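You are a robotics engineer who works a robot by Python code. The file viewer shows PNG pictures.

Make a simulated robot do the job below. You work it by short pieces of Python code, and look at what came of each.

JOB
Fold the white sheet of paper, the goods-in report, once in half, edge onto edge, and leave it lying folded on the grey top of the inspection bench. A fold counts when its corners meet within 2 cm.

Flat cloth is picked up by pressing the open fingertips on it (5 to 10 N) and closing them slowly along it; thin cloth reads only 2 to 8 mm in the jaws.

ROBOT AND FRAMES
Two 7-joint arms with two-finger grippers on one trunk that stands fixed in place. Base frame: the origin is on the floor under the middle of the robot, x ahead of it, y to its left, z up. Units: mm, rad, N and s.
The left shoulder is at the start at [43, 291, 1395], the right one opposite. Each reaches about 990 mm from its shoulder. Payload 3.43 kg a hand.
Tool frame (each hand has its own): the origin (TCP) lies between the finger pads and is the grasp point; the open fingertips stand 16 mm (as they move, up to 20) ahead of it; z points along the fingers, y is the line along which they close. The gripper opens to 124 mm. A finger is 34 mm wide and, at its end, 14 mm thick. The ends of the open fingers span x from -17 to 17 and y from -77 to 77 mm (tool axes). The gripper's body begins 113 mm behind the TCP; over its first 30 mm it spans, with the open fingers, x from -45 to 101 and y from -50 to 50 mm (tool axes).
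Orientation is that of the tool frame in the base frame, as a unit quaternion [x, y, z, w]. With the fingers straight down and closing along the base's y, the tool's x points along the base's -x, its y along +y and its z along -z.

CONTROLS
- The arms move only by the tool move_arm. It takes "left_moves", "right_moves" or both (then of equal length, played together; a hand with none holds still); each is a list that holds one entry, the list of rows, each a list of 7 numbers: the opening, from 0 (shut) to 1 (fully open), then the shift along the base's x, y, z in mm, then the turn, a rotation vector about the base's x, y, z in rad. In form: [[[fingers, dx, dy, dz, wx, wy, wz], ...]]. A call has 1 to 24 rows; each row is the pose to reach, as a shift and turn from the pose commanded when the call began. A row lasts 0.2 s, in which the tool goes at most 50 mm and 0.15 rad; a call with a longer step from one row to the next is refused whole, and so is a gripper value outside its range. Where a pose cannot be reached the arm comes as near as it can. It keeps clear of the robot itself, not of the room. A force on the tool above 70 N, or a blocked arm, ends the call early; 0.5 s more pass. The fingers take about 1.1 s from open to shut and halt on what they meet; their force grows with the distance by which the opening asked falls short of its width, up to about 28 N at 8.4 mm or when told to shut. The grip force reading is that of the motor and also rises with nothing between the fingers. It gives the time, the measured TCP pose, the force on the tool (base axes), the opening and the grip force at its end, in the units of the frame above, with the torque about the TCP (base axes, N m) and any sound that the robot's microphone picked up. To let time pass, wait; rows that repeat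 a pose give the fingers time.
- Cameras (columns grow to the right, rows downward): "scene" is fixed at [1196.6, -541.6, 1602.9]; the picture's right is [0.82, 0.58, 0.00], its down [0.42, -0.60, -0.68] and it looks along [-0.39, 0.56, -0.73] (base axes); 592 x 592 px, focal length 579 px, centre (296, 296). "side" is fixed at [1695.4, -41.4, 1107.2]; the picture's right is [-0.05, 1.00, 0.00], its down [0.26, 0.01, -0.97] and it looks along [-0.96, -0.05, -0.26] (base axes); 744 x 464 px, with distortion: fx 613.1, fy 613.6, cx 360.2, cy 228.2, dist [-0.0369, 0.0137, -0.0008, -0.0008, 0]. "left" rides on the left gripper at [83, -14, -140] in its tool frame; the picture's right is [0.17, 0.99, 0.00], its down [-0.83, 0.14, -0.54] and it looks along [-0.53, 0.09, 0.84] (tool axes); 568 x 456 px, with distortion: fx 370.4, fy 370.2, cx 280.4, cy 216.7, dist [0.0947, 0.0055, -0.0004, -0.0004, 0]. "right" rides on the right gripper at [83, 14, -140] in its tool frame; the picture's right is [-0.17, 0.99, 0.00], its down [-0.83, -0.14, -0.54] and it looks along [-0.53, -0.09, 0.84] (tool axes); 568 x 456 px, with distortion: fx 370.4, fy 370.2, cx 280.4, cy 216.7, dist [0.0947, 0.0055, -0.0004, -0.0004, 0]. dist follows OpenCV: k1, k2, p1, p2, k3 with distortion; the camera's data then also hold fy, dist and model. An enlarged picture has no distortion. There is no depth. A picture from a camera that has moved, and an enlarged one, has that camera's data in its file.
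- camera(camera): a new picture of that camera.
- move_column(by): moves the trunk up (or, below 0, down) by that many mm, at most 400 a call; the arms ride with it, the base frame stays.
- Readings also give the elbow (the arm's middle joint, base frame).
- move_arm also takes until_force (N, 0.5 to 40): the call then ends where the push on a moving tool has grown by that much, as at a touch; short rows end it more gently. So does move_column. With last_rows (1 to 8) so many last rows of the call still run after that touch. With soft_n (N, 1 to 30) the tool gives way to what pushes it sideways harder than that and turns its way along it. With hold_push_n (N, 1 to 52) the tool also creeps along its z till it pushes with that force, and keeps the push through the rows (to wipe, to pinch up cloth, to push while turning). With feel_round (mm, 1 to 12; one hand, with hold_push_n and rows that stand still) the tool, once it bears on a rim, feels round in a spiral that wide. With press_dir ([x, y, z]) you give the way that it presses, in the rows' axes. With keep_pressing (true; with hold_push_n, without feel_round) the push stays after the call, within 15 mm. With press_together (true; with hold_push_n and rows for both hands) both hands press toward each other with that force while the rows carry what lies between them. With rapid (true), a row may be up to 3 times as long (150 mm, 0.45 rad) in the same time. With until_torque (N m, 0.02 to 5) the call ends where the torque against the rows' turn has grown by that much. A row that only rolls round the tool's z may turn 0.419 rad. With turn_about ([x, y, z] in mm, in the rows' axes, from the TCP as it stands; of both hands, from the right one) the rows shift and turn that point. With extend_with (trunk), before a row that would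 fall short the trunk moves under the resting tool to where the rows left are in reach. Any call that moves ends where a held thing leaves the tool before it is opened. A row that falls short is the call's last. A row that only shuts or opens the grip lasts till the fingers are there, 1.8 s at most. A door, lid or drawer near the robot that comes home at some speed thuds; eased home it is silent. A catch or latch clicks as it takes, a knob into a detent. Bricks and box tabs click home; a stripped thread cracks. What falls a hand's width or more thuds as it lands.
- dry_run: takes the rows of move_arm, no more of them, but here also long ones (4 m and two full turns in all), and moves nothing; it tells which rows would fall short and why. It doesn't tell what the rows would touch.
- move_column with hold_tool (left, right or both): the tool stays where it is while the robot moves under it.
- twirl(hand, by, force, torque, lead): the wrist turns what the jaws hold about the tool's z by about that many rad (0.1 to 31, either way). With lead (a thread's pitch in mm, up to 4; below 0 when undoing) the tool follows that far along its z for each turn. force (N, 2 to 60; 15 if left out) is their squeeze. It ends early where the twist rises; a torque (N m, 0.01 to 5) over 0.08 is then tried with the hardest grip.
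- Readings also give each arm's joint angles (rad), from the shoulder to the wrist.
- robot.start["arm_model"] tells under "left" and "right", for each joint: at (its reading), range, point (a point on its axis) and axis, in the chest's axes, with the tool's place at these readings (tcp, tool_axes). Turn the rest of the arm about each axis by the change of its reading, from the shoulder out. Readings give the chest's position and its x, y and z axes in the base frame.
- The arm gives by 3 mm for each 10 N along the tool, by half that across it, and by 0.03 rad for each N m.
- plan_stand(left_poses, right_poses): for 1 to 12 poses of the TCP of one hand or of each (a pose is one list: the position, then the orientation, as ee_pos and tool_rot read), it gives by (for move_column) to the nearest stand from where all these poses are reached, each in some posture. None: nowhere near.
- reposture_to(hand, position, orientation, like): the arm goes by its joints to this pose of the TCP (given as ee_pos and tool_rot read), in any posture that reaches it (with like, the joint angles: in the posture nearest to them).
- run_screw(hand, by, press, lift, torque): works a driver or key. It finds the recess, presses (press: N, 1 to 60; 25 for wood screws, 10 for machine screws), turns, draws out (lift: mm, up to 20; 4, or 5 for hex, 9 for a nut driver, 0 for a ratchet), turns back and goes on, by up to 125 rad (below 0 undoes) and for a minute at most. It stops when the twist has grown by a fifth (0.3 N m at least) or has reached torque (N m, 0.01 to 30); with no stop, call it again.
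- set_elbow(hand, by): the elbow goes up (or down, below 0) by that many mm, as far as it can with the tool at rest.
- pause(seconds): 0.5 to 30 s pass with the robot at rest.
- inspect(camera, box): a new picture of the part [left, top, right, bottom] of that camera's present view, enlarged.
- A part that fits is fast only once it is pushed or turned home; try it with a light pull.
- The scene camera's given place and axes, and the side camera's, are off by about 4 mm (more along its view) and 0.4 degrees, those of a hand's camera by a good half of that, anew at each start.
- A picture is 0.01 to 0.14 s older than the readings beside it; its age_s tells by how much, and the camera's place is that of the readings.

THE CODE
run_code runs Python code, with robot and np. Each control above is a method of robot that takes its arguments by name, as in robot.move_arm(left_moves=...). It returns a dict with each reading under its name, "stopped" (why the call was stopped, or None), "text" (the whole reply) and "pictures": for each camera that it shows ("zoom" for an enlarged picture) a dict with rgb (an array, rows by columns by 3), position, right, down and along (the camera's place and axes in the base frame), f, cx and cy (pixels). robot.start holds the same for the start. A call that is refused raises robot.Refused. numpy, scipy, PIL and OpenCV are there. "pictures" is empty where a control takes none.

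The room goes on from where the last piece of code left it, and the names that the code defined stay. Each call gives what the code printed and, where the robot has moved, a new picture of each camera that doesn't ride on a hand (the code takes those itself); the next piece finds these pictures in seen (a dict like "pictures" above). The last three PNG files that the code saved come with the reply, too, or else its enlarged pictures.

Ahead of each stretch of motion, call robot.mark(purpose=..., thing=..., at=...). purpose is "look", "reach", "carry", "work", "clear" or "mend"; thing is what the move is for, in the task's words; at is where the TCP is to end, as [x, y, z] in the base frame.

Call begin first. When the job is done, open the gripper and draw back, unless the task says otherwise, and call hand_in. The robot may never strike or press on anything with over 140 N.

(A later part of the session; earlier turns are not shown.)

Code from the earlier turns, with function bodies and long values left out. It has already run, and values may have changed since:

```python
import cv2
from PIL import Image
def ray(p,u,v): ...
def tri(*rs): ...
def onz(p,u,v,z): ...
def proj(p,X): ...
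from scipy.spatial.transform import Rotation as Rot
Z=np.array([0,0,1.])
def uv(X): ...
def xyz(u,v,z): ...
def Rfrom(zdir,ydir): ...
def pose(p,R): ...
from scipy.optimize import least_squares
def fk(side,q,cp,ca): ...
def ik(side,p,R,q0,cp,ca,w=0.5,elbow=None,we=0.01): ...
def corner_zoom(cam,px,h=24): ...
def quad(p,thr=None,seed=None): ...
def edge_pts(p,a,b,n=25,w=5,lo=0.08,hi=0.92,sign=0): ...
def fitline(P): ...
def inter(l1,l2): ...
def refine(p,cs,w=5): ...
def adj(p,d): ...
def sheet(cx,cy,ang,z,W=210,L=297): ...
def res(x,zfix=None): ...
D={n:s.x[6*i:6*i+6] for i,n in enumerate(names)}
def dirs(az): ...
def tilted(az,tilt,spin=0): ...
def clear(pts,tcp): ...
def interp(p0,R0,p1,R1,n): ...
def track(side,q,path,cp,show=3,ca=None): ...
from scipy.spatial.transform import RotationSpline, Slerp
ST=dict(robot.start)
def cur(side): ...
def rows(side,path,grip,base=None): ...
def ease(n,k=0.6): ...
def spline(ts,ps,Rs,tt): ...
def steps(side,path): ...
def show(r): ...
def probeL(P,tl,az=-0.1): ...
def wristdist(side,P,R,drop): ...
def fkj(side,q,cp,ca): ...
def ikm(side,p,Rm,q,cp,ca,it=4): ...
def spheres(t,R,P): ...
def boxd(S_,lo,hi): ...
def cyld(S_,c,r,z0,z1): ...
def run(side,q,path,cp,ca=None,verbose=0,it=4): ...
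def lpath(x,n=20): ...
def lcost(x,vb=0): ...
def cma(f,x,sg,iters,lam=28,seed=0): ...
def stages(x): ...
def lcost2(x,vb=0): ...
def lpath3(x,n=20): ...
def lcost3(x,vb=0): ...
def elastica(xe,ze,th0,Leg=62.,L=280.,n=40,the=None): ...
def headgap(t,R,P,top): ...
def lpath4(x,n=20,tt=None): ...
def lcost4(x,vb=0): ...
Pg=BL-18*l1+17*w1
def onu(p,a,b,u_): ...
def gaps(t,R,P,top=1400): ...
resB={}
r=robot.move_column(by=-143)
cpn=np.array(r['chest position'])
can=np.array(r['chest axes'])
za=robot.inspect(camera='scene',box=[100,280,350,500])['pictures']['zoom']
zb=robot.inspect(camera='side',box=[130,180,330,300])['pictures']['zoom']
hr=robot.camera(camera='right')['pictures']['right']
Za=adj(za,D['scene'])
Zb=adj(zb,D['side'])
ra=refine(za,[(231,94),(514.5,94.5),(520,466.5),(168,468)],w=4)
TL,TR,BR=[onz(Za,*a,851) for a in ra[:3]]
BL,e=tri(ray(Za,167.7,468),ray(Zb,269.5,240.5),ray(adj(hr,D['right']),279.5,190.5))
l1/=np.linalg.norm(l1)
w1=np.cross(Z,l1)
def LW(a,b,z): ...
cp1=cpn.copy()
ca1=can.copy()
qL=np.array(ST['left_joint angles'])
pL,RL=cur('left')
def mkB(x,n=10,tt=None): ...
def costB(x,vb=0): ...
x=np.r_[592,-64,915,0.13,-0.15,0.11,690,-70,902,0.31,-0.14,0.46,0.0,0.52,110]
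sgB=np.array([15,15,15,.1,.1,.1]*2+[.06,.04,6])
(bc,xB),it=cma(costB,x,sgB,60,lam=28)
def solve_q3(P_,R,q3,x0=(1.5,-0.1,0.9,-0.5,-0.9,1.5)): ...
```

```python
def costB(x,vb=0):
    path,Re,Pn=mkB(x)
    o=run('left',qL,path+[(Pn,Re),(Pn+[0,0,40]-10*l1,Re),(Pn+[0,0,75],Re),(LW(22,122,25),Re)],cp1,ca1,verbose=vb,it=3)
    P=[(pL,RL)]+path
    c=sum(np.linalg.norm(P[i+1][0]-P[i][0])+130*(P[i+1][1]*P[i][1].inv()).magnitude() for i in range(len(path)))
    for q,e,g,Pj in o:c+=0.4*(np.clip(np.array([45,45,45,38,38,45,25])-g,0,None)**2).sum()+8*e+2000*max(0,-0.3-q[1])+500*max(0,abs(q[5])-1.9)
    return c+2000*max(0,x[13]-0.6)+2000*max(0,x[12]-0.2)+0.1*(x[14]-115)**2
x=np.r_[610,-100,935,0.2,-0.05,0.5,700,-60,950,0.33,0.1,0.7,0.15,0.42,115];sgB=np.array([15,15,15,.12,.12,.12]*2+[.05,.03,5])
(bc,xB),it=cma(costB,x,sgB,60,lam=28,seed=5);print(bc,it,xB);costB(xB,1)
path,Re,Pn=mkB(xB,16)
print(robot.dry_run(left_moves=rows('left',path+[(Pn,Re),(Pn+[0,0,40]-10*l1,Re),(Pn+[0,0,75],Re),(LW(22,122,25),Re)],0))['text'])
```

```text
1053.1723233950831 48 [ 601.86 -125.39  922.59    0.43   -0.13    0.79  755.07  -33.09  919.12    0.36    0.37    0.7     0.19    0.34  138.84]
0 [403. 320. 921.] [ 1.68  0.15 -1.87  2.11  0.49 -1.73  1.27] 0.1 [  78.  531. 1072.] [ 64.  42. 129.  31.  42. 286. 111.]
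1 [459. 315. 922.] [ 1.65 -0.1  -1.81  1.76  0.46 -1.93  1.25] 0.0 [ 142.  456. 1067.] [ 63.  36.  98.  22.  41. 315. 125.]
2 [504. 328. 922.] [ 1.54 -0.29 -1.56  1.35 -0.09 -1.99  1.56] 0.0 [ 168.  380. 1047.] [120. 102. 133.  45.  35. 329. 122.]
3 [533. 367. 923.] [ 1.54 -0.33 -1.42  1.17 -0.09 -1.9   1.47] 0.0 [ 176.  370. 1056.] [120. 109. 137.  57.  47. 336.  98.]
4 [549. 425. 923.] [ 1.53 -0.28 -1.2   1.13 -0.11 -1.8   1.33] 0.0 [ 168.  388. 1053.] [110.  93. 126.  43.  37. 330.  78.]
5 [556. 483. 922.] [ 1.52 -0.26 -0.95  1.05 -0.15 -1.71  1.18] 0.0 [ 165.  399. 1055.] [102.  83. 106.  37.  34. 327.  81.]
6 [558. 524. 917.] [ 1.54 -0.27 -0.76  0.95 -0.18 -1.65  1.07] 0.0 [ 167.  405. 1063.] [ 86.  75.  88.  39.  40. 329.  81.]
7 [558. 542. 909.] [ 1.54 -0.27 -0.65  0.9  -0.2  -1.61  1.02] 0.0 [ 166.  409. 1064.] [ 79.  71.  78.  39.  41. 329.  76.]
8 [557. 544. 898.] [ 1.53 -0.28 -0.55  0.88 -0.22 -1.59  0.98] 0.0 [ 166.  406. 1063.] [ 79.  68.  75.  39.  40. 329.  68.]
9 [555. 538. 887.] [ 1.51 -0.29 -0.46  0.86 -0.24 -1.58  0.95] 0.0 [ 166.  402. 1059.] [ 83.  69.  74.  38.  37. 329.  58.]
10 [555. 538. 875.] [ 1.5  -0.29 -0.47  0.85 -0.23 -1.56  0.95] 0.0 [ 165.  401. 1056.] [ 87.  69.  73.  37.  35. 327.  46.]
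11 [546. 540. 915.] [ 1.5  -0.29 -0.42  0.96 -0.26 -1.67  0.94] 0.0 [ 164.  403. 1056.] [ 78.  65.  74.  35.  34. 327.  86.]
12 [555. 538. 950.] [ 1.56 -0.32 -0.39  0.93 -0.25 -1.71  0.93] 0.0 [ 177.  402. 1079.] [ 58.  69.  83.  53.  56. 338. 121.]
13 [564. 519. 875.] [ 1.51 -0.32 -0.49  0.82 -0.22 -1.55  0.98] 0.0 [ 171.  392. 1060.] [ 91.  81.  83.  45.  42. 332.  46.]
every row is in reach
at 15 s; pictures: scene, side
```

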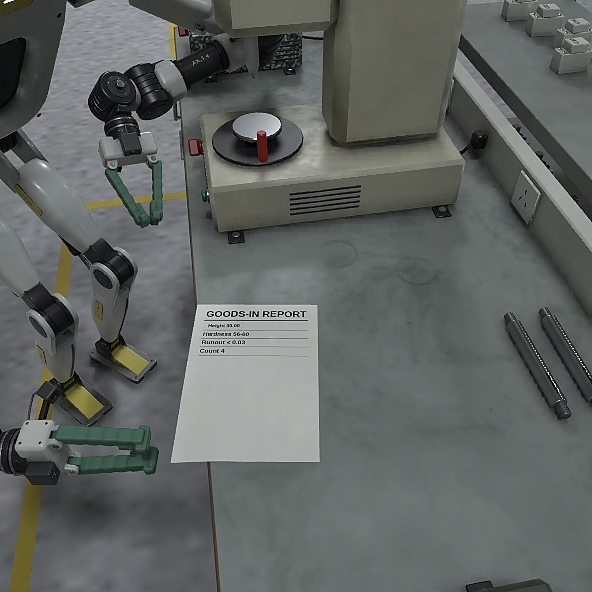

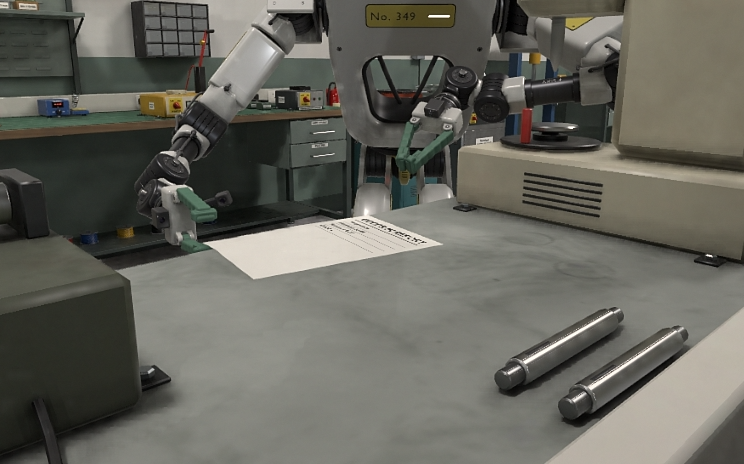

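```python
def mkB(x,n=10,tt=None):
    Re=tilted(x[12],x[13]);Pn=LW(11,x[14],23)
    return spline([0,0.33,0.66,1],[pL,x[0:3],x[6:9],Pn+[0,0,10]],[RL,Rot.from_rotvec(x[3:6])*RL,Rot.from_rotvec(x[9:12])*RL,Re],np.linspace(0,1,n+1)[1:] if tt is None else tt),Re,Pn
tB=np.array([.05,.1,.15,.2,.26,.33,.44,.55,.66,.78,.9,1])
def costB(x,vb=0):
    path,Re,Pn=mkB(x,tt=tB)
    o=run('left',qL,path+[(Pn,Re),(Pn+[0,0,60],Re),(LW(22,130,23),Re)],cp1,ca1,verbose=vb,it=2)
    P=[(pL,RL)]+path
    c=sum(np.linalg.norm(P[i+1][0]-P[i][0])+130*(P[i+1][1]*P[i][1].inv()).magnitude() for i in range(len(path)))
    for q,e,g,Pj in o:c+=0.5*(np.clip(np.array([45,45,45,42,38,45,25])-g,0,None)**2).sum()+8*e+2000*max(0,-0.31-q[1])+800*max(0,abs(q[5])-1.88)
    return c+2000*max(0,x[13]-0.6)+2000*max(0,x[12]-0.2)+0.3*(x[14]-128)**2
x=xB.copy();x[2]+=20;x[8]+=10;x[14]=130
(bc,xB),it=cma(costB,x,sgB*0.7,60,lam=28,seed=6);print(bc,it,xB);costB(xB,1)
```

```text
1627.0598150314386 57 [674.3  -81.36 920.51   0.26  -0.15   0.95 764.46 -58.7  895.99   0.29   0.29   0.74   0.19   0.34 136.65]
0 [377. 347. 921.] [ 1.65  0.36 -1.85  2.24  0.41 -1.51  1.3 ] 0.1 [   9.  575. 1068.] [ 98.  88. 170.  47.  41. 256.  88.]
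1 [410. 360. 922.] [ 1.66  0.24 -1.81  2.1   0.42 -1.64  1.33] 0.1 [  49.  550. 1067.] [ 83.  63. 137.  30.  39. 272.  86.]
2 [442. 373. 923.] [ 1.66  0.13 -1.78  1.93  0.42 -1.74  1.34] 0.1 [  84.  522. 1067.] [ 66.  40. 114.  25.  38. 287.  84.]
3 [472. 385. 923.] [ 1.66  0.02 -1.75  1.74  0.42 -1.81  1.35] 0.1 [ 115.  492. 1067.] [ 57.  27. 104.  15.  37. 302.  80.]
4 [504. 401. 923.] [ 1.65 -0.12 -1.72  1.48  0.41 -1.87  1.37] 0.1 [ 147.  450. 1069.] [ 63.  38.  97.  26.  43. 319.  74.]
5 [534. 419. 921.] [ 1.64 -0.29 -1.69  1.1   0.39 -1.87  1.39] 0.4 [ 179.  390. 1074.] [ 92.  86. 121.  56.  55. 339.  64.]
6 [566. 449. 914.] [ 1.59 -0.3  -1.45  0.99  0.34 -1.7   1.23] 0.3 [ 177.  384. 1065.] [103.  93. 126.  53.  49. 336.  58.]
7 [580. 476. 905.] [ 1.55 -0.3  -1.21  0.92  0.26 -1.6   1.1 ] 0.2 [ 175.  383. 1060.] [108.  96. 126.  51.  45. 335.  57.]
8 [582. 499. 896.] [ 1.53 -0.31 -0.99  0.88  0.17 -1.54  0.97] 0.2 [ 173.  384. 1059.] [108.  95. 114.  50.  44. 334.  56.]
9 [577. 516. 890.] [ 1.51 -0.31 -0.8   0.87  0.11 -1.53  0.89] 0.1 [ 171.  388. 1057.] [107.  92. 102.  46.  40. 331.  54.]
10 [566. 528. 885.] [ 1.5  -0.31 -0.63  0.87  0.05 -1.55  0.81] 0.1 [ 168.  391. 1054.] [101.  90.  91.  42.  36. 329.  54.]
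11 [556. 535. 883.] [ 1.49 -0.31 -0.49  0.87  0.01 -1.58  0.75] 0.0 [ 167.  393. 1054.] [ 94.  81.  83.  41.  36. 329.  54.]
12 [556. 535. 873.] [ 1.48 -0.31 -0.5   0.85  0.01 -1.56  0.75] 0.0 [ 166.  392. 1052.] [ 98.  82.  83.  40.  34. 328.  44.]
13 [556. 535. 933.] [ 1.54 -0.32 -0.47  0.93  0.   -1.68  0.73] 0.1 [ 174.  397. 1069.] [ 74.  78.  86.  49.  49. 335. 104.]
14 [566. 527. 873.] [ 1.51 -0.33 -0.5   0.8   0.02 -1.54  0.76] 0.1 [ 174.  386. 1061.] [ 96.  89.  89.  49.  44. 334.  44.]
at 15 s; pictures: none, as the robot has not moved
```

```python
for nm,w1_,r1_,w2_,r2_ in [('a',[640,-115,945],[0.2,-0.05,0.75],[745,-70,925],[0.3,0.27,0.72]),
                           ('b',[635,-125,950],[0.15,0.02,0.7],[740,-75,930],[0.3,0.3,0.72]),
                           ('c',[630,-130,940],[0.18,0.08,0.7],[740,-75,920],[0.33,0.33,0.72])]:
    x=np.r_[w1_,r1_,w2_,r2_,0.19,0.35,134];print(nm,round(costB(x)));costB(x,1);resB[nm]=x
```

```text
a 3134
0 [377. 337. 926.] [ 1.55  0.38 -1.73  2.25  0.34 -1.5   1.24] 1.6 [  -6.  565. 1041.] [121. 106. 181.  44.  25. 242.  95.]
1 [411. 340. 931.] [ 1.56  0.25 -1.69  2.13  0.35 -1.62  1.26] 0.1 [  37.  540. 1040.] [104.  81. 148.  25.  17. 260. 103.]
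2 [443. 343. 935.] [ 1.57  0.13 -1.66  1.99  0.36 -1.71  1.27] 0.0 [  73.  514. 1042.] [ 93.  59. 126.   9.  16. 276. 109.]
3 [472. 348. 939.] [ 1.59  0.03 -1.63  1.83  0.36 -1.78  1.28] 0.0 [ 105.  486. 1047.] [ 80.  44. 112.   7.  21. 292. 113.]
4 [504. 357. 943.] [ 1.6  -0.09 -1.61  1.63  0.35 -1.83  1.29] 0.1 [ 137.  453. 1055.] [ 75.  44. 102.  16.  29. 310. 114.]
5 [534. 371. 945.] [ 1.62 -0.23 -1.58  1.37  0.35 -1.86  1.31] 0.1 [ 166.  413. 1067.] [ 84.  67. 110.  39.  43. 329. 110.]
6 [563. 404. 943.] [ 1.57 -0.26 -1.38  1.21  0.31 -1.76  1.16] 0.2 [ 168.  397. 1059.] [100.  83. 119.  41.  38. 330.  99.]
7 [575. 442. 936.] [ 1.54 -0.28 -1.19  1.1   0.26 -1.68  1.04] 0.1 [ 169.  391. 1056.] [106.  90. 124.  43.  38. 330.  90.]
8 [576. 477. 925.] [ 1.53 -0.3  -1.02  1.    0.2  -1.64  0.94] 0.1 [ 171.  388. 1058.] [106.  92. 118.  46.  41. 332.  84.]
9 [572. 504. 911.] [ 1.5  -0.29 -0.83  0.97  0.15 -1.6   0.85] 0.1 [ 167.  390. 1052.] [109.  91. 104.  41.  35. 328.  75.]
10 [564. 522. 896.] [ 1.48 -0.3  -0.66  0.93  0.11 -1.59  0.76] 0.1 [ 165.  390. 1049.] [104.  93.  94.  39.  32. 327.  64.]
11 [556. 533. 883.] [ 1.48 -0.31 -0.52  0.89  0.07 -1.59  0.7 ] 0.0 [ 165.  391. 1050.] [ 99.  85.  86.  40.  32. 327.  54.]
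12 [556. 533. 873.] [ 1.47 -0.31 -0.52  0.88  0.07 -1.56  0.7 ] 0.0 [ 164.  390. 1047.] [103.  86.  87.  39.  31. 326.  44.]
13 [556. 533. 933.] [ 1.52 -0.32 -0.49  0.95  0.06 -1.68  0.69] 0.1 [ 173.  395. 1065.] [ 78.  80.  88.  47.  45. 333. 104.]
14 [566. 527. 873.] [ 1.5  -0.33 -0.52  0.81  0.07 -1.54  0.71] 0.1 [ 172.  385. 1058.] [100.  92.  91.  48.  42. 333.  44.]
b 5797
0 [378. 335. 926.] [ 1.49  0.39 -1.66  2.25  0.31 -1.49  1.21] 4.2 [ -17.  559. 1025.] [135. 119. 181.  46.  17. 233.  96.]
1 [412. 336. 932.] [ 1.5   0.26 -1.62  2.13  0.32 -1.6   1.22] 0.1 [  27.  533. 1022.] [119.  93. 157.  23.   4. 251. 102.]
2 [445. 337. 938.] [ 1.51  0.14 -1.58  2.    0.33 -1.69  1.23] 0.0 [  64.  507. 1025.] [112.  76. 134.   3.  -1. 268. 105.]
3 [475. 341. 943.] [ 1.53  0.03 -1.55  1.85  0.33 -1.75  1.24] 0.0 [  97.  481. 1031.] [ 98.  59. 122.  -3.   5. 285. 111.]
4 [507. 348. 947.] [ 1.55 -0.09 -1.52  1.66  0.34 -1.8   1.26] 0.0 [ 129.  450. 1042.] [ 90.  55. 109.   7.  16. 304. 122.]
5 [537. 361. 950.] [ 1.58 -0.21 -1.49  1.42  0.34 -1.83  1.28] 0.1 [ 159.  414. 1056.] [ 92.  70. 111.  30.  32. 323. 121.]
6 [566. 393. 949.] [ 1.54 -0.26 -1.3   1.25  0.3  -1.75  1.13] 0.2 [ 166.  394. 1052.] [107.  88. 123.  39.  34. 328. 110.]
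7 [576. 433. 941.] [ 1.53 -0.29 -1.13  1.12  0.25 -1.7   1.02] 0.1 [ 170.  386. 1054.] [110.  95. 127.  45.  39. 331.  98.]
8 [576. 470. 930.] [ 1.53 -0.31 -0.99  0.99  0.2  -1.66  0.93] 0.1 [ 175.  383. 1061.] [107.  95. 122.  51.  46. 335.  90.]
9 [571. 500. 915.] [ 1.5  -0.3  -0.81  0.97  0.15 -1.62  0.84] 0.1 [ 169.  388. 1054.] [109.  93. 107.  44.  38. 330.  80.]
10 [563. 520. 898.] [ 1.48 -0.3  -0.65  0.93  0.11 -1.6   0.76] 0.1 [ 166.  389. 1050.] [104.  93.  95.  40.  33. 328.  66.]
11 [556. 533. 883.] [ 1.48 -0.31 -0.52  0.89  0.07 -1.59  0.7 ] 0.0 [ 165.  390. 1050.] [ 99.  85.  86.  40.  32. 327.  54.]
12 [556. 533. 873.] [ 1.47 -0.31 -0.52  0.88  0.07 -1.56  0.7 ] 0.0 [ 164.  389. 1047.] [103.  86.  87.  39.  31. 326.  44.]
13 [556. 533. 933.] [ 1.52 -0.32 -0.49  0.95  0.07 -1.68  0.69] 0.1 [ 173.  395. 1065.] [ 78.  80.  88.  47.  45. 333. 104.]
14 [566. 527. 873.] [ 1.5  -0.34 -0.52  0.81  0.07 -1.54  0.71] 0.1 [ 172.  385. 1058.] [100.  92.  91.  48.  42. 333.  44.]
c 8169
0 [378. 333. 925.] [ 1.45  0.39 -1.62  2.25  0.28 -1.49  1.19] 7.0 [ -23.  554. 1015.] [144. 126. 182.  47.  12. 227.  94.]
1 [412. 332. 929.] [ 1.46  0.25 -1.57  2.13  0.3  -1.61  1.19] 0.1 [  24.  525. 1010.] [129. 102. 161.  22.  -5. 247.  90.]
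2 [445. 333. 933.] [ 1.47  0.12 -1.54  1.99  0.31 -1.7   1.2 ] 0.0 [  62.  497. 1012.] [124.  87. 140.   1. -14. 265.  92.]
3 [475. 335. 936.] [ 1.49  0.01 -1.51  1.83  0.31 -1.76  1.21] 0.0 [  95.  469. 1019.] [112.  72. 128.  -6.  -7. 282.  99.]
4 [507. 341. 939.] [ 1.51 -0.11 -1.47  1.63  0.31 -1.81  1.22] 0.0 [ 129.  437. 1030.] [105.  70. 116.   4.   4. 302. 110.]
5 [537. 354. 940.] [ 1.54 -0.24 -1.43  1.38  0.32 -1.83  1.24] 0.1 [ 159.  401. 1047.] [107.  85. 121.  31.  26. 323. 119.]
6 [566. 388. 937.] [ 1.52 -0.29 -1.26  1.2   0.27 -1.75  1.11] 0.2 [ 168.  381. 1049.] [117. 100. 131.  45.  35. 329. 103.]
7 [576. 430. 930.] [ 1.52 -0.32 -1.1   1.06  0.23 -1.69  1.  ] 0.1 [ 174.  376. 1055.] [116. 103. 133.  53.  44. 334.  89.]
8 [576. 470. 920.] [ 1.54 -0.34 -0.96  0.93  0.18 -1.66  0.92] 0.1 [ 179.  376. 1065.] [109. 101. 127.  59.  52. 338.  82.]
9 [571. 501. 908.] [ 1.51 -0.32 -0.8   0.92  0.14 -1.61  0.84] 0.1 [ 173.  385. 1058.] [108.  95. 108.  49.  42. 333.  73.]
10 [563. 520. 894.] [ 1.49 -0.31 -0.64  0.91  0.1  -1.59  0.76] 0.1 [ 168.  389. 1052.] [103.  93.  95.  42.  36. 329.  63.]
11 [556. 533. 883.] [ 1.48 -0.31 -0.51  0.89  0.06 -1.59  0.71] 0.0 [ 165.  391. 1050.] [ 99.  84.  86.  39.  32. 327.  54.]
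12 [556. 533. 873.] [ 1.47 -0.31 -0.52  0.88  0.06 -1.56  0.71] 0.0 [ 164.  390. 1047.] [103.  86.  86.  39.  31. 326.  44.]
13 [556. 533. 933.] [ 1.52 -0.32 -0.49  0.95  0.06 -1.68  0.7 ] 0.1 [ 173.  395. 1065.] [ 78.  80.  88.  47.  45. 333. 104.]
14 [566. 527. 873.] [ 1.5  -0.33 -0.52  0.81  0.06 -1.54  0.72] 0.1 [ 172.  385. 1058.] [ 99.  92.  91.  48.  42. 333.  44.]
at 15 s; pictures: none, as the robot has not moved
```

```python
def costB2(y,vb=0):
    x=np.r_[y,0.19,0.35,134];path,Re,Pn=mkB(x,tt=tB)
    o=run('left',qL,path,cp1,ca1,verbose=vb,it=3)
    P=[(pL,RL)]+path
    c=sum(np.linalg.norm(P[i+1][0]-P[i][0])+130*(P[i+1][1]*P[i][1].inv()).magnitude() for i in range(len(path)))
    for i,(q,e,g,Pj) in enumerate(o):c+=(1.5 if i<6 else 0.3)*(np.clip(np.array([40,38,45,42,38,45,25])-g,0,None)**2).sum()+10*e+2000*max(0,-0.31-q[1])+1500*max(0,abs(q[5])-1.9)
    return c
y=np.r_[630,-110,935,0.3,-0.2,0.8,745,-70,915,0.3,0.27,0.72]
(bc,yB),it=cma(costB2,y,sgB[:12]*0.8,60,lam=28,seed=7);print(bc,it,yB);costB2(yB,1)
```

```text
2478.015738814857 43 [683.54 -77.57 941.2    0.19  -0.21   1.01 737.65 -84.27 921.59   0.37   0.23   0.65]
0 [378. 352. 925.] [ 1.69  0.36 -1.89  2.24  0.44 -1.51  1.33] 0.0 [  15.  579. 1081.] [ 88.  82. 166.  51.  47. 262.  88.]
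1 [412. 368. 929.] [ 1.7   0.24 -1.86  2.1   0.45 -1.64  1.37] 0.0 [  54.  556. 1083.] [ 67.  54. 133.  38.  51. 279.  87.]
2 [445. 384. 933.] [ 1.71  0.13 -1.82  1.93  0.45 -1.75  1.39] 0.0 [  89.  529. 1083.] [ 49.  31. 110.  31.  51. 294.  86.]
3 [475. 399. 937.] [ 1.71  0.02 -1.79  1.74  0.45 -1.82  1.41] 0.0 [ 120.  498. 1084.] [ 39.  16.  99.  22.  50. 308.  85.]
4 [508. 414. 940.] [ 1.7  -0.12 -1.76  1.46  0.44 -1.88  1.43] 0.0 [ 153.  455. 1086.] [ 47.  30.  94.  32.  55. 325.  82.]
5 [538. 428. 941.] [ 1.68 -0.31 -1.73  1.07  0.42 -1.89  1.46] 0.0 [ 186.  389. 1088.] [ 83.  85. 122.  67.  69. 345.  78.]
6 [568. 443. 939.] [ 1.63 -0.31 -1.5   1.02  0.35 -1.75  1.27] 0.0 [ 183.  387. 1078.] [ 92.  89. 124.  61.  60. 342.  81.]
7 [580. 451. 932.] [ 1.58 -0.3  -1.28  1.    0.26 -1.67  1.09] 0.0 [ 178.  385. 1068.] [100.  92. 125.  55.  51. 337.  82.]
8 [581. 462. 922.] [ 1.53 -0.31 -1.06  1.    0.15 -1.63  0.92] 0.0 [ 173.  384. 1058.] [109.  96. 124.  49.  43. 333.  80.]
9 [575. 482. 909.] [ 1.5  -0.31 -0.88  0.98  0.13 -1.61  0.85] 0.0 [ 169.  383. 1051.] [114.  98. 114.  45.  36. 330.  72.]
10 [565. 508. 895.] [ 1.47 -0.31 -0.68  0.95  0.09 -1.6   0.78] 0.0 [ 165.  386. 1047.] [110.  97. 100.  41.  32. 327.  63.]
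11 [556. 533. 883.] [ 1.48 -0.31 -0.51  0.89  0.06 -1.59  0.71] 0.0 [ 165.  391. 1050.] [ 99.  84.  86.  39.  32. 327.  54.]
at 15 s; pictures: none, as the robot has not moved
```

```python
ze1=robot.inspect(camera='side',box=[130,60,290,200])['pictures']['zoom'];Ze=adj(ze1,D['side'])
t,Rm,P,Ax=fkj('right',np.array(ST['right_joint angles']),cp1,ca1);E=np.array(ST['right_elbow']);print(E,P[3],Ax[3])
im=ze1['rgb'].copy();a=Ax[3];b1=np.cross(a,Z);b1/=np.linalg.norm(b1);b2=np.cross(a,b1)
for hh in(-50,50):
    pts=np.array([proj(Ze,E+hh*a+60*(np.cos(k)*b1+np.sin(k)*b2)) for k in np.linspace(0,6.283,40)]);cv2.polylines(im,[pts.astype(np.int32)],True,(255,255,0),1)
cv2.circle(im,tuple(int(v) for v in proj(Ze,E)),4,(255,0,0),-1);cv2.circle(im,tuple(int(v) for v in proj(Ze,P[4])),4,(255,0,0),-1)
Image.fromarray(im).save('e1.png')
ze2=robot.inspect(camera='side',box=[470,0,650,160])['pictures']['zoom'];Ze=adj(ze2,D['side'])
t,Rm,P,Ax=fkj('left',qL,cp1,ca1);E=np.array(ST['left_elbow']);im=ze2['rgb'].copy();a=Ax[3];b1=np.cross(a,Z);b1/=np.linalg.norm(b1);b2=np.cross(a,b1);print(a)
for hh in(-50,50):
    pts=np.array([proj(Ze,E+hh*a+60*(np.cos(k)*b1+np.sin(k)*b2)) for k in np.linspace(0,6.283,40)]);cv2.polylines(im,[pts.astype(np.int32)],True,(255,255,0),1)
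cv2.circle(im,tuple(int(v) for v in proj(Ze,E)),4,(255,0,0),-1)
Image.fromarray(im).save('e2.png')
```

```text
[ 235.3 -500.3  955.8] [ 234.31 -499.91  953.62] [ 0.17 -0.75  0.64]
[-0.55  0.29 -0.78]
at 15 s; pictures: e1.png, e2.png
```

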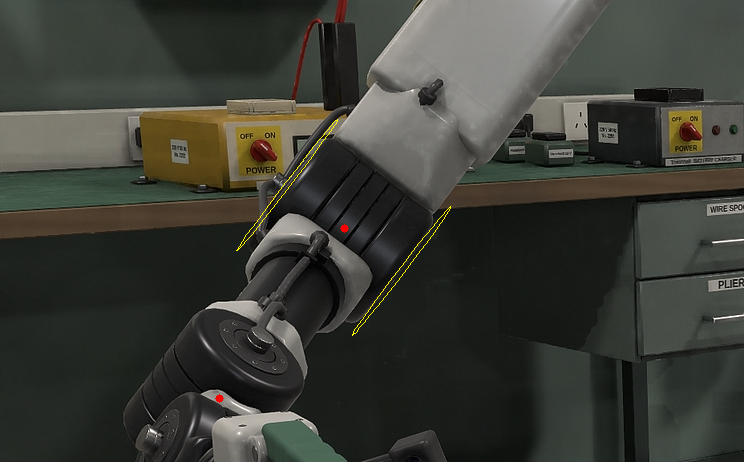

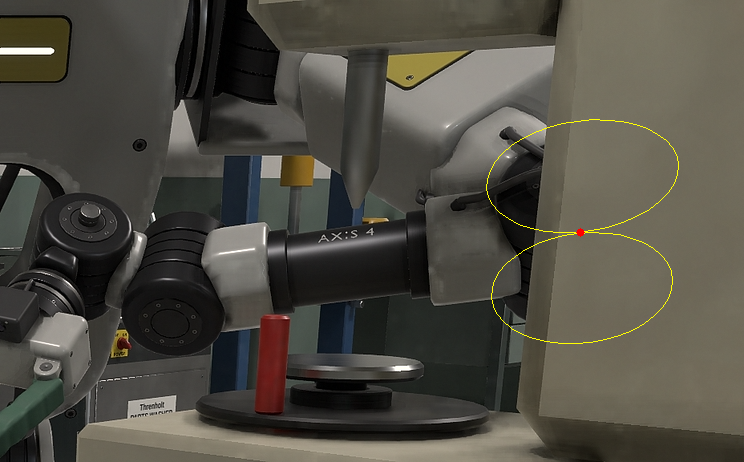

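```python
Re=tilted(0.19,0.35);Pn=LW(11,134,23)
def pathB(tt):
    return spline([0,0.56,0.8,1],[pL,xyz(532,424,936),xyz(562,490,912),Pn+[0,0,8]],[RL,Rot.from_rotvec([0.2,-0.2,0.98])*RL,Rot.from_rotvec([0.33,0.26,0.68])*RL,Re],tt)
t1=np.array([0.015,0.05,0.095,0.14,0.175,0.19]);t2=0.19+0.81*ease(16,0.45)
pb1=pathB(t1);pb2=pathB(t2)
oB=run('left',qL,pb1+pb2+[(Pn,Re)],cp1,ca1,verbose=1,it=4);print(steps('left',pb1+pb2))
pR,RR=cur('right');Rg=Rfrom(w1,Z);Pg=BL-18*l1+19*w1;Pg[2]=848.3
pr1=[(pR+(Pg-pR)*t,Slerp([0,1],Rot.concatenate([RR,Rg]))(min(t,1))) for t in ease(6,0.7)];print(uv(Pg),steps('right',pr1))
print(robot.dry_run(left_moves=rows('left',pb1+pb2+[(Pn,Re)],0))['text'],robot.dry_run(right_moves=rows('right',pr1,0.3))['text'])
```

```text
0 [349. 336. 921.] [ 1.62  0.47 -1.85  2.33  0.39 -1.39  1.26] 0.0 [ -30.  590. 1066.] [124. 121. 176.  70.  38. 237.  90.]
1 [363. 340. 924.] [ 1.67  0.4  -1.89  2.29  0.41 -1.46  1.32] 0.0 [  -2.  585. 1078.] [100.  97. 177.  59.  45. 255.  91.]
2 [381. 345. 927.] [ 1.69  0.33 -1.88  2.23  0.41 -1.55  1.36] 0.0 [  25.  573. 1081.] [ 83.  76. 160.  48.  50. 266.  94.]
3 [398. 351. 930.] [ 1.7   0.26 -1.86  2.16  0.42 -1.63  1.38] 0.0 [  47.  560. 1081.] [ 73.  61. 142.  41.  51. 275.  95.]
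4 [412. 355. 932.] [ 1.7   0.21 -1.85  2.1   0.42 -1.68  1.39] 0.0 [  63.  549. 1081.] [ 64.  54. 130.  38.  51. 282.  96.]
5 [418. 357. 933.] [ 1.7   0.19 -1.84  2.07  0.42 -1.7   1.39] 0.0 [  70.  544. 1081.] [ 60.  48. 126.  37.  51. 285.  97.]
6 [428. 361. 934.] [ 1.7   0.15 -1.83  2.02  0.42 -1.74  1.4 ] 0.0 [  81.  534. 1081.] [ 54.  37. 118.  34.  51. 290.  97.]
7 [440. 365. 936.] [ 1.7   0.11 -1.82  1.96  0.42 -1.77  1.41] 0.0 [  94.  523. 1081.] [ 49.  28. 112.  28.  50. 295.  97.]
8 [453. 370. 937.] [ 1.7   0.06 -1.8   1.87  0.42 -1.81  1.41] 0.0 [ 107.  510. 1081.] [ 44.  21. 107.  23.  50. 301.  97.]
9 [469. 378. 939.] [ 1.7   0.   -1.79  1.77  0.42 -1.85  1.42] 0.0 [ 123.  493. 1082.] [ 41.  17. 100.  21.  50. 309.  96.]
10 [487. 387. 939.] [ 1.7  -0.06 -1.77  1.64  0.41 -1.88  1.43] 0.0 [ 139.  472. 1083.] [ 43.  21.  94.  24.  52. 317.  93.]
11 [506. 399. 939.] [ 1.69 -0.14 -1.75  1.47  0.41 -1.9   1.44] 0.0 [ 156.  447. 1083.] [ 52.  35.  96.  34.  57. 326.  88.]
12 [523. 415. 938.] [ 1.68 -0.23 -1.74  1.26  0.4  -1.91  1.46] 0.0 [ 173.  417. 1084.] [ 68.  60. 106.  51.  59. 336.  80.]
13 [539. 433. 934.] [ 1.65 -0.26 -1.64  1.14  0.38 -1.85  1.39] 0.0 [ 175.  405. 1078.] [ 80.  72. 113.  51.  55. 337.  74.]
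14 [551. 454. 928.] [ 1.59 -0.22 -1.43  1.15  0.32 -1.75  1.22] 0.0 [ 164.  412. 1062.] [ 88.  70. 111.  35.  38. 327.  73.]
15 [559. 473. 920.] [ 1.53 -0.22 -1.22  1.12  0.25 -1.68  1.05] 0.0 [ 156.  410. 1049.] [101.  76. 109.  27.  25. 321.  73.]
16 [562. 490. 912.] [ 1.49 -0.23 -1.02  1.08  0.18 -1.64  0.91] 0.0 [ 155.  403. 1042.] [110.  85. 105.  27.  21. 320.  71.]
17 [562. 503. 904.] [ 1.47 -0.25 -0.88  1.04  0.15 -1.62  0.85] 0.0 [ 156.  398. 1040.] [115.  90. 101.  29.  21. 320.  67.]
18 [561. 513. 897.] [ 1.46 -0.27 -0.76  1.    0.12 -1.6   0.8 ] 0.0 [ 158.  394. 1040.] [113.  93.  97.  32.  22. 322.  63.]
19 [559. 521. 891.] [ 1.46 -0.29 -0.67  0.96  0.1  -1.59  0.76] 0.0 [ 160.  392. 1042.] [109.  92.  94.  35.  25. 323.  59.]
20 [557. 527. 886.] [ 1.47 -0.3  -0.59  0.93  0.08 -1.59  0.73] 0.0 [ 163.  391. 1045.] [105.  88.  90.  37.  28. 325.  55.]
21 [556. 533. 881.] [ 1.48 -0.31 -0.52  0.89  0.06 -1.58  0.71] 0.0 [ 165.  390. 1049.] [100.  85.  86.  39.  32. 327.  52.]
22 [556. 533. 873.] [ 1.47 -0.31 -0.52  0.88  0.07 -1.56  0.71] 0.0 [ 164.  390. 1047.] [103.  86.  86.  39.  31. 326.  44.]
(np.float64(24.575355343350218), 0.1667478899842255)
[796.93 372.24 848.3 ] (np.float64(17.600129567385203), 0.002746720717570175)
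every row is in reach every row is in reach
at 15 s; pictures: scene, side
```

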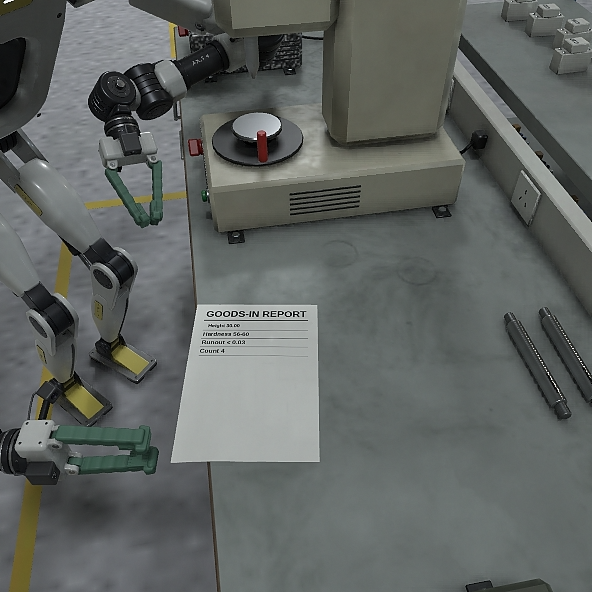

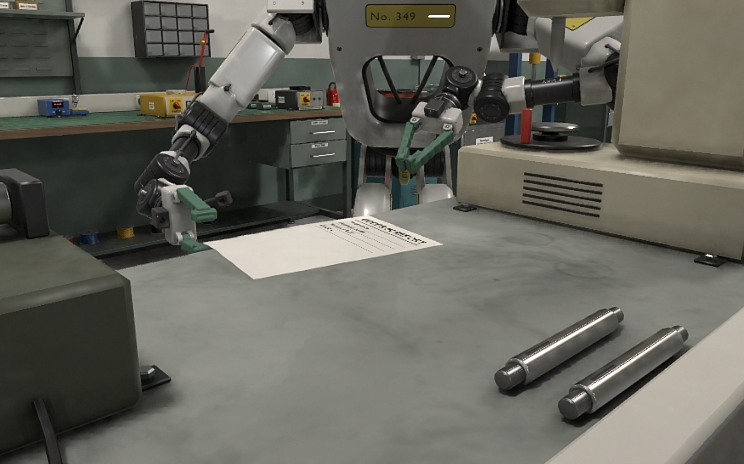

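```python
robot.mark(purpose='reach',thing='overhanging corner of the sheet of paper (right hand) and its top edge (left hand)',at=[float(a) for a in Pg])
r=robot.move_arm(left_moves=rows('left',pb1,0),right_moves=rows('right',pr1,0.3));show(r);print(r['chest position'],r['chest axes'])
za=robot.inspect(camera='scene',box=[140,410,260,500])['pictures']['zoom']
zb=robot.inspect(camera='side',box=[160,195,290,285])['pictures']['zoom']
hr=robot.camera(camera='right')['pictures']['right']
Image.fromarray(za['rgb']).save('za.png');Image.fromarray(zb['rgb']).save('zb.png');Image.fromarray(hr['rgb']).save('hr.png')
```

```text
stopped None t 16.2
left uv [416.5 356.9 931. ] F [-0.4, 0.1, -0.4] T [0.03, -0.02, 0.05] open 0.2 26.5 q [1.721, 0.185, -1.878, 2.073, 0.468, -1.705, 1.386] elbow [  74.  544. 1085.]
right uv [794.4 374.  847.4] F [-0.2, 0.3, 0.4] T [0.0, -0.01, -0.06] open 37.7 0.1 q [1.087, 0.494, -0.483, 0.963, -0.342, 0.466, 2.093] elbow [ 533. -119.  962.]
{"left joints allow a turn about the tool's z of": [5.236, -1.92], "right joints allow a turn about the tool's z of": [4.887, -6.283]}
[68.1, 0.6, 1252.2] [[0.8576, -0.0001, -0.5143], [0.0, 1.0, -0.0001], [0.5143, 0.0001, 0.8576]]
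at 16 s; pictures: scene, side, za.png, zb.png, hr.png
```

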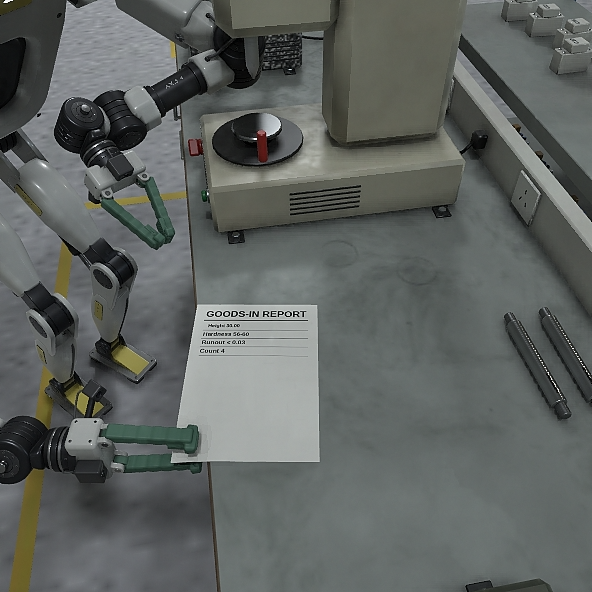

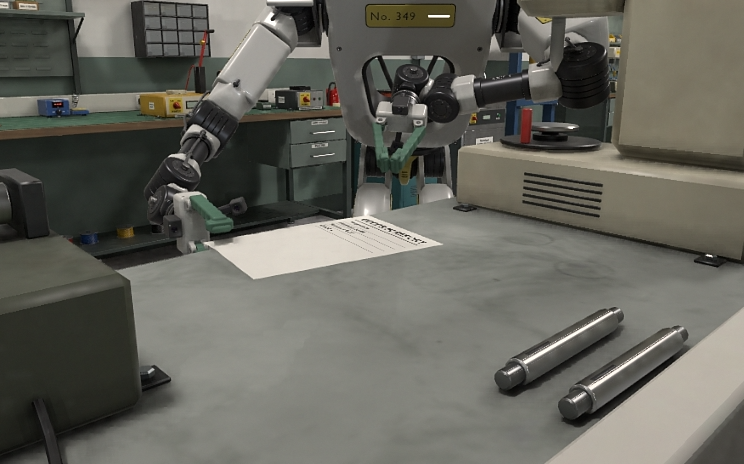

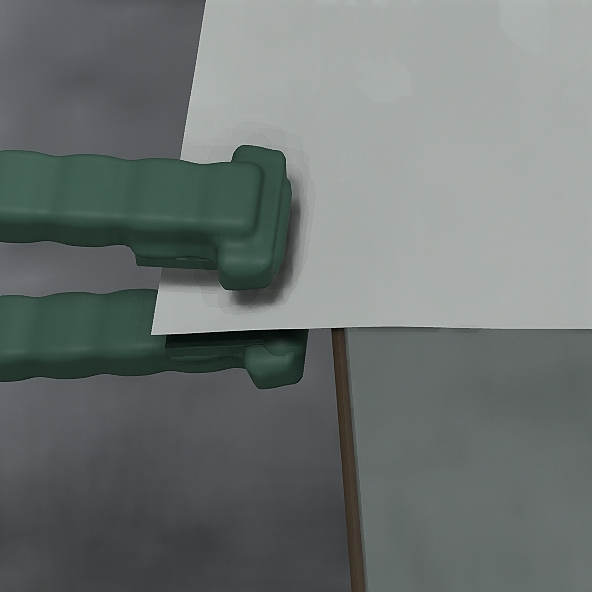

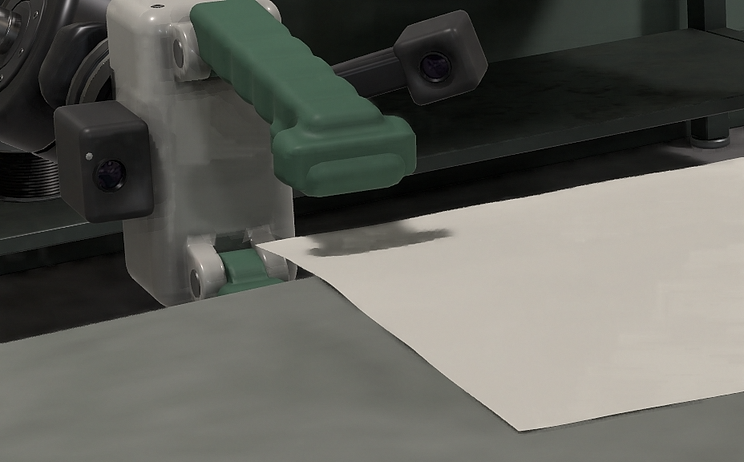

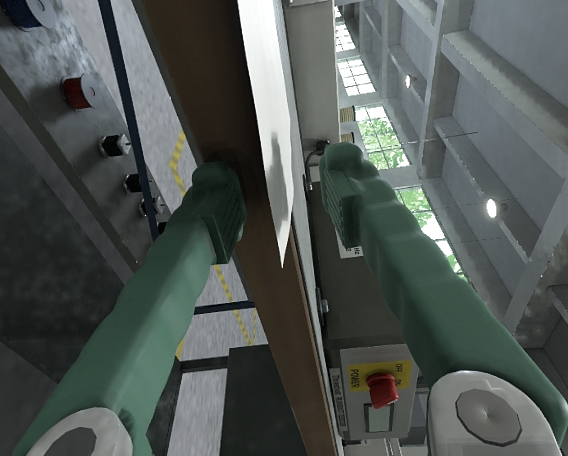

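```python
qL=np.array(ST['left_joint angles']);pL2,RL2=cur('left')
def pathB2(tt,w2=(570,490,914),r2=(0.33,0.17,0.70)):
    return spline([0,0.46,0.75,1],[pL2,xyz(535,420,937),xyz(*w2),Pn+[0,0,7]],[RL2,Rot.from_rotvec([0.22,-0.185,0.98])*RL,Rot.from_rotvec(r2)*RL,Re],tt)
pb2=pathB2(ease(18,0.45))
oB=run('left',qL,pb2+[(Pn,Re)],cp1,ca1,verbose=1,it=4);print(steps('left',pb2))
print(robot.dry_run(left_moves=rows('left',pb2+[(Pn,Re)],0))['text'])
```

```text
0 [425. 360. 932.] [ 1.72  0.15 -1.86  2.02  0.47 -1.74  1.38] 0.0 [  83.  535. 1085.] [ 50.  35. 118.  36.  53. 292.  96.]
1 [435. 363. 933.] [ 1.72  0.12 -1.85  1.97  0.47 -1.77  1.38] 0.0 [  93.  526. 1085.] [ 46.  27. 113.  30.  52. 296.  96.]
2 [446. 367. 935.] [ 1.71  0.07 -1.83  1.91  0.47 -1.81  1.39] 0.0 [ 105.  514. 1084.] [ 42.  21. 108.  25.  52. 301.  97.]
3 [459. 372. 936.] [ 1.71  0.03 -1.81  1.82  0.46 -1.84  1.39] 0.0 [ 118.  500. 1084.] [ 40.  17. 102.  22.  51. 307.  96.]
4 [475. 379. 938.] [ 1.71 -0.03 -1.79  1.72  0.46 -1.88  1.39] 0.0 [ 132.  483. 1084.] [ 40.  17.  96.  23.  52. 314.  95.]
5 [491. 387. 939.] [ 1.7  -0.1  -1.77  1.58  0.45 -1.9   1.4 ] 0.0 [ 147.  462. 1084.] [ 46.  26.  94.  28.  54. 321.  93.]
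6 [509. 398. 939.] [ 1.69 -0.17 -1.75  1.42  0.45 -1.92  1.4 ] 0.0 [ 162.  437. 1084.] [ 56.  43.  98.  40.  58. 330.  89.]
7 [527. 412. 938.] [ 1.68 -0.26 -1.73  1.22  0.43 -1.91  1.41] 0.0 [ 177.  408. 1084.] [ 73.  68. 111.  55.  60. 339.  82.]
8 [543. 429. 935.] [ 1.65 -0.29 -1.65  1.1   0.41 -1.85  1.35] 0.0 [ 180.  395. 1080.] [ 85.  80. 118.  57.  59. 340.  76.]
9 [556. 449. 930.] [ 1.61 -0.26 -1.49  1.1   0.37 -1.76  1.22] 0.0 [ 172.  403. 1069.] [ 88.  75. 114.  45.  47. 333.  73.]
10 [565. 468. 924.] [ 1.57 -0.24 -1.33  1.08  0.31 -1.68  1.1 ] 0.0 [ 164.  406. 1059.] [ 94.  76. 115.  36.  36. 327.  72.]
11 [569. 485. 916.] [ 1.53 -0.23 -1.18  1.06  0.25 -1.62  0.98] 0.0 [ 159.  406. 1050.] [101.  79. 108.  30.  28. 323.  70.]
12 [570. 499. 909.] [ 1.5  -0.24 -1.02  1.04  0.2  -1.59  0.9 ] 0.0 [ 157.  402. 1045.] [108.  84. 103.  29.  24. 321.  67.]
13 [568. 509. 902.] [ 1.48 -0.26 -0.89  1.01  0.16 -1.58  0.84] 0.0 [ 158.  397. 1042.] [113.  89. 100.  31.  23. 322.  64.]
14 [565. 517. 895.] [ 1.47 -0.27 -0.77  0.98  0.13 -1.58  0.8 ] 0.0 [ 159.  394. 1042.] [112.  92.  97.  33.  24. 322.  61.]
15 [562. 523. 889.] [ 1.47 -0.29 -0.67  0.95  0.11 -1.58  0.76] 0.0 [ 161.  392. 1043.] [109.  92.  93.  35.  26. 324.  57.]
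16 [558. 528. 885.] [ 1.47 -0.3  -0.59  0.92  0.09 -1.58  0.73] 0.0 [ 163.  391. 1045.] [105.  89.  90.  37.  29. 325.  54.]
17 [556. 533. 880.] [ 1.47 -0.31 -0.52  0.89  0.07 -1.58  0.7 ] 0.0 [ 165.  390. 1049.] [101.  85.  87.  39.  32. 327.  51.]
18 [556. 533. 873.] [ 1.47 -0.31 -0.52  0.88  0.07 -1.56  0.7 ] 0.0 [ 164.  389. 1047.] [103.  86.  87.  39.  31. 326.  44.]
(np.float64(24.16006197677463), 0.12535767885230337)
every row is in reach
at 16 s; pictures: scene, side
```

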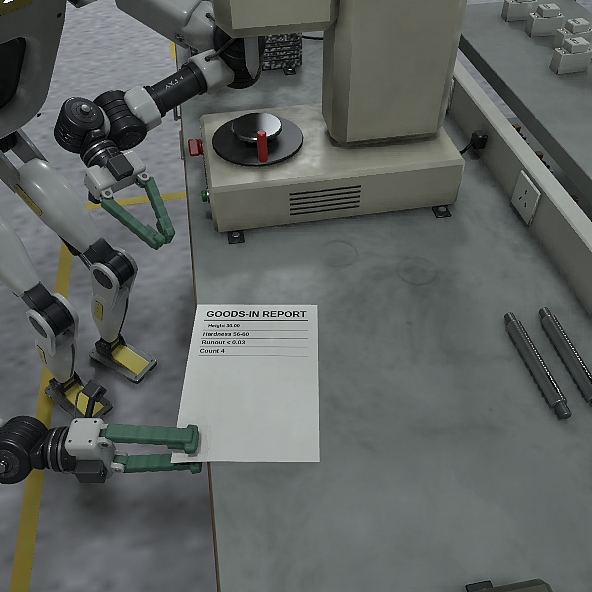

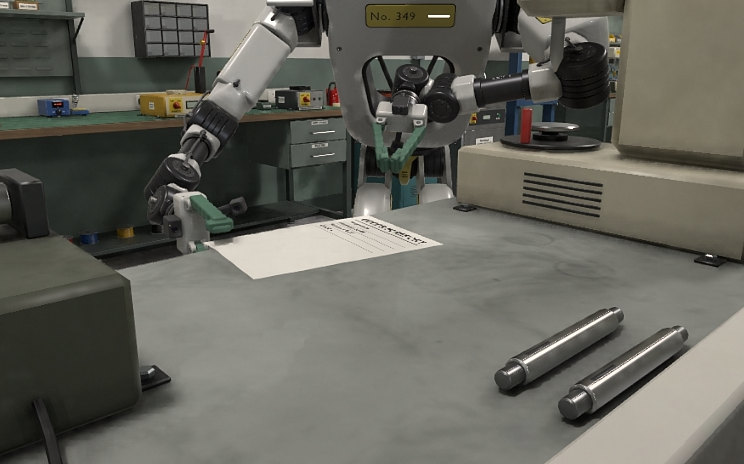

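```python
robot.mark(purpose='reach',thing='top edge of the sheet of paper, to hold it down',at=[float(a) for a in Pn])
r=robot.move_arm(left_moves=rows('left',pb2,0));show(r)
if r['stopped'] is None and np.linalg.norm(np.array(r['left_ee_pos'])-pb2[-1][0])<5:
    r=robot.move_arm(left_moves=[[[0,0,0,0,0,0,0]]*6],hold_push_n=6,press_dir=[0,0,-1],keep_pressing=True);show(r)
print(r['chest position'])
za=robot.inspect(camera='scene',box=[130,250,360,480])['pictures']['zoom']
zb=robot.inspect(camera='side',box=[300,130,520,270])['pictures']['zoom']
```

```text
stopped None t 20.2
left uv [554.4 531.4 880.6] F [0.8, 0.7, 0.6] T [-0.02, -0.04, 0.0] open 0.2 26.8 q [1.461, -0.304, -0.52, 0.913, 0.059, -1.583, 0.707] elbow [ 163.  389. 1044.]
right uv [794.6 373.6 847.1] F [0.6, 0.2, 0.9] T [0.03, 0.01, -0.01] open 37.7 0.0 q [1.087, 0.496, -0.482, 0.963, -0.342, 0.466, 2.093] elbow [ 532. -122.  960.]
{"left joints allow a turn about the tool's z of": [4.014, -0.873]}
stopped None t 21.6
left uv [557.1 531.7 870.2] F [-0.5, 1.0, 6.8] T [-0.01, 0.07, 0.0] open 0.2 26.8 q [1.456, -0.304, -0.525, 0.888, 0.061, -1.552, 0.71] elbow [ 162.  389. 1044.]
right uv [794.5 372.4 846.5] F [0.1, -0.4, 0.0] T [-0.02, -0.01, 0.0] open 37.7 0.0 q [1.087, 0.496, -0.482, 0.963, -0.342, 0.466, 2.093] elbow [ 532. -122.  960.]
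{'left_mean force': [0.3, -0.01, 1.16], 'left_still pressing with': 6, 'right_mean force': [-0.24, 0.12, -0.01], "left joints allow a turn about the tool's z of": [4.189, -0.873]}
[68.3, -0.2, 1253.4]
at 22 s; pictures: scene, side, 133_zoom.png, 134_zoom.png
```

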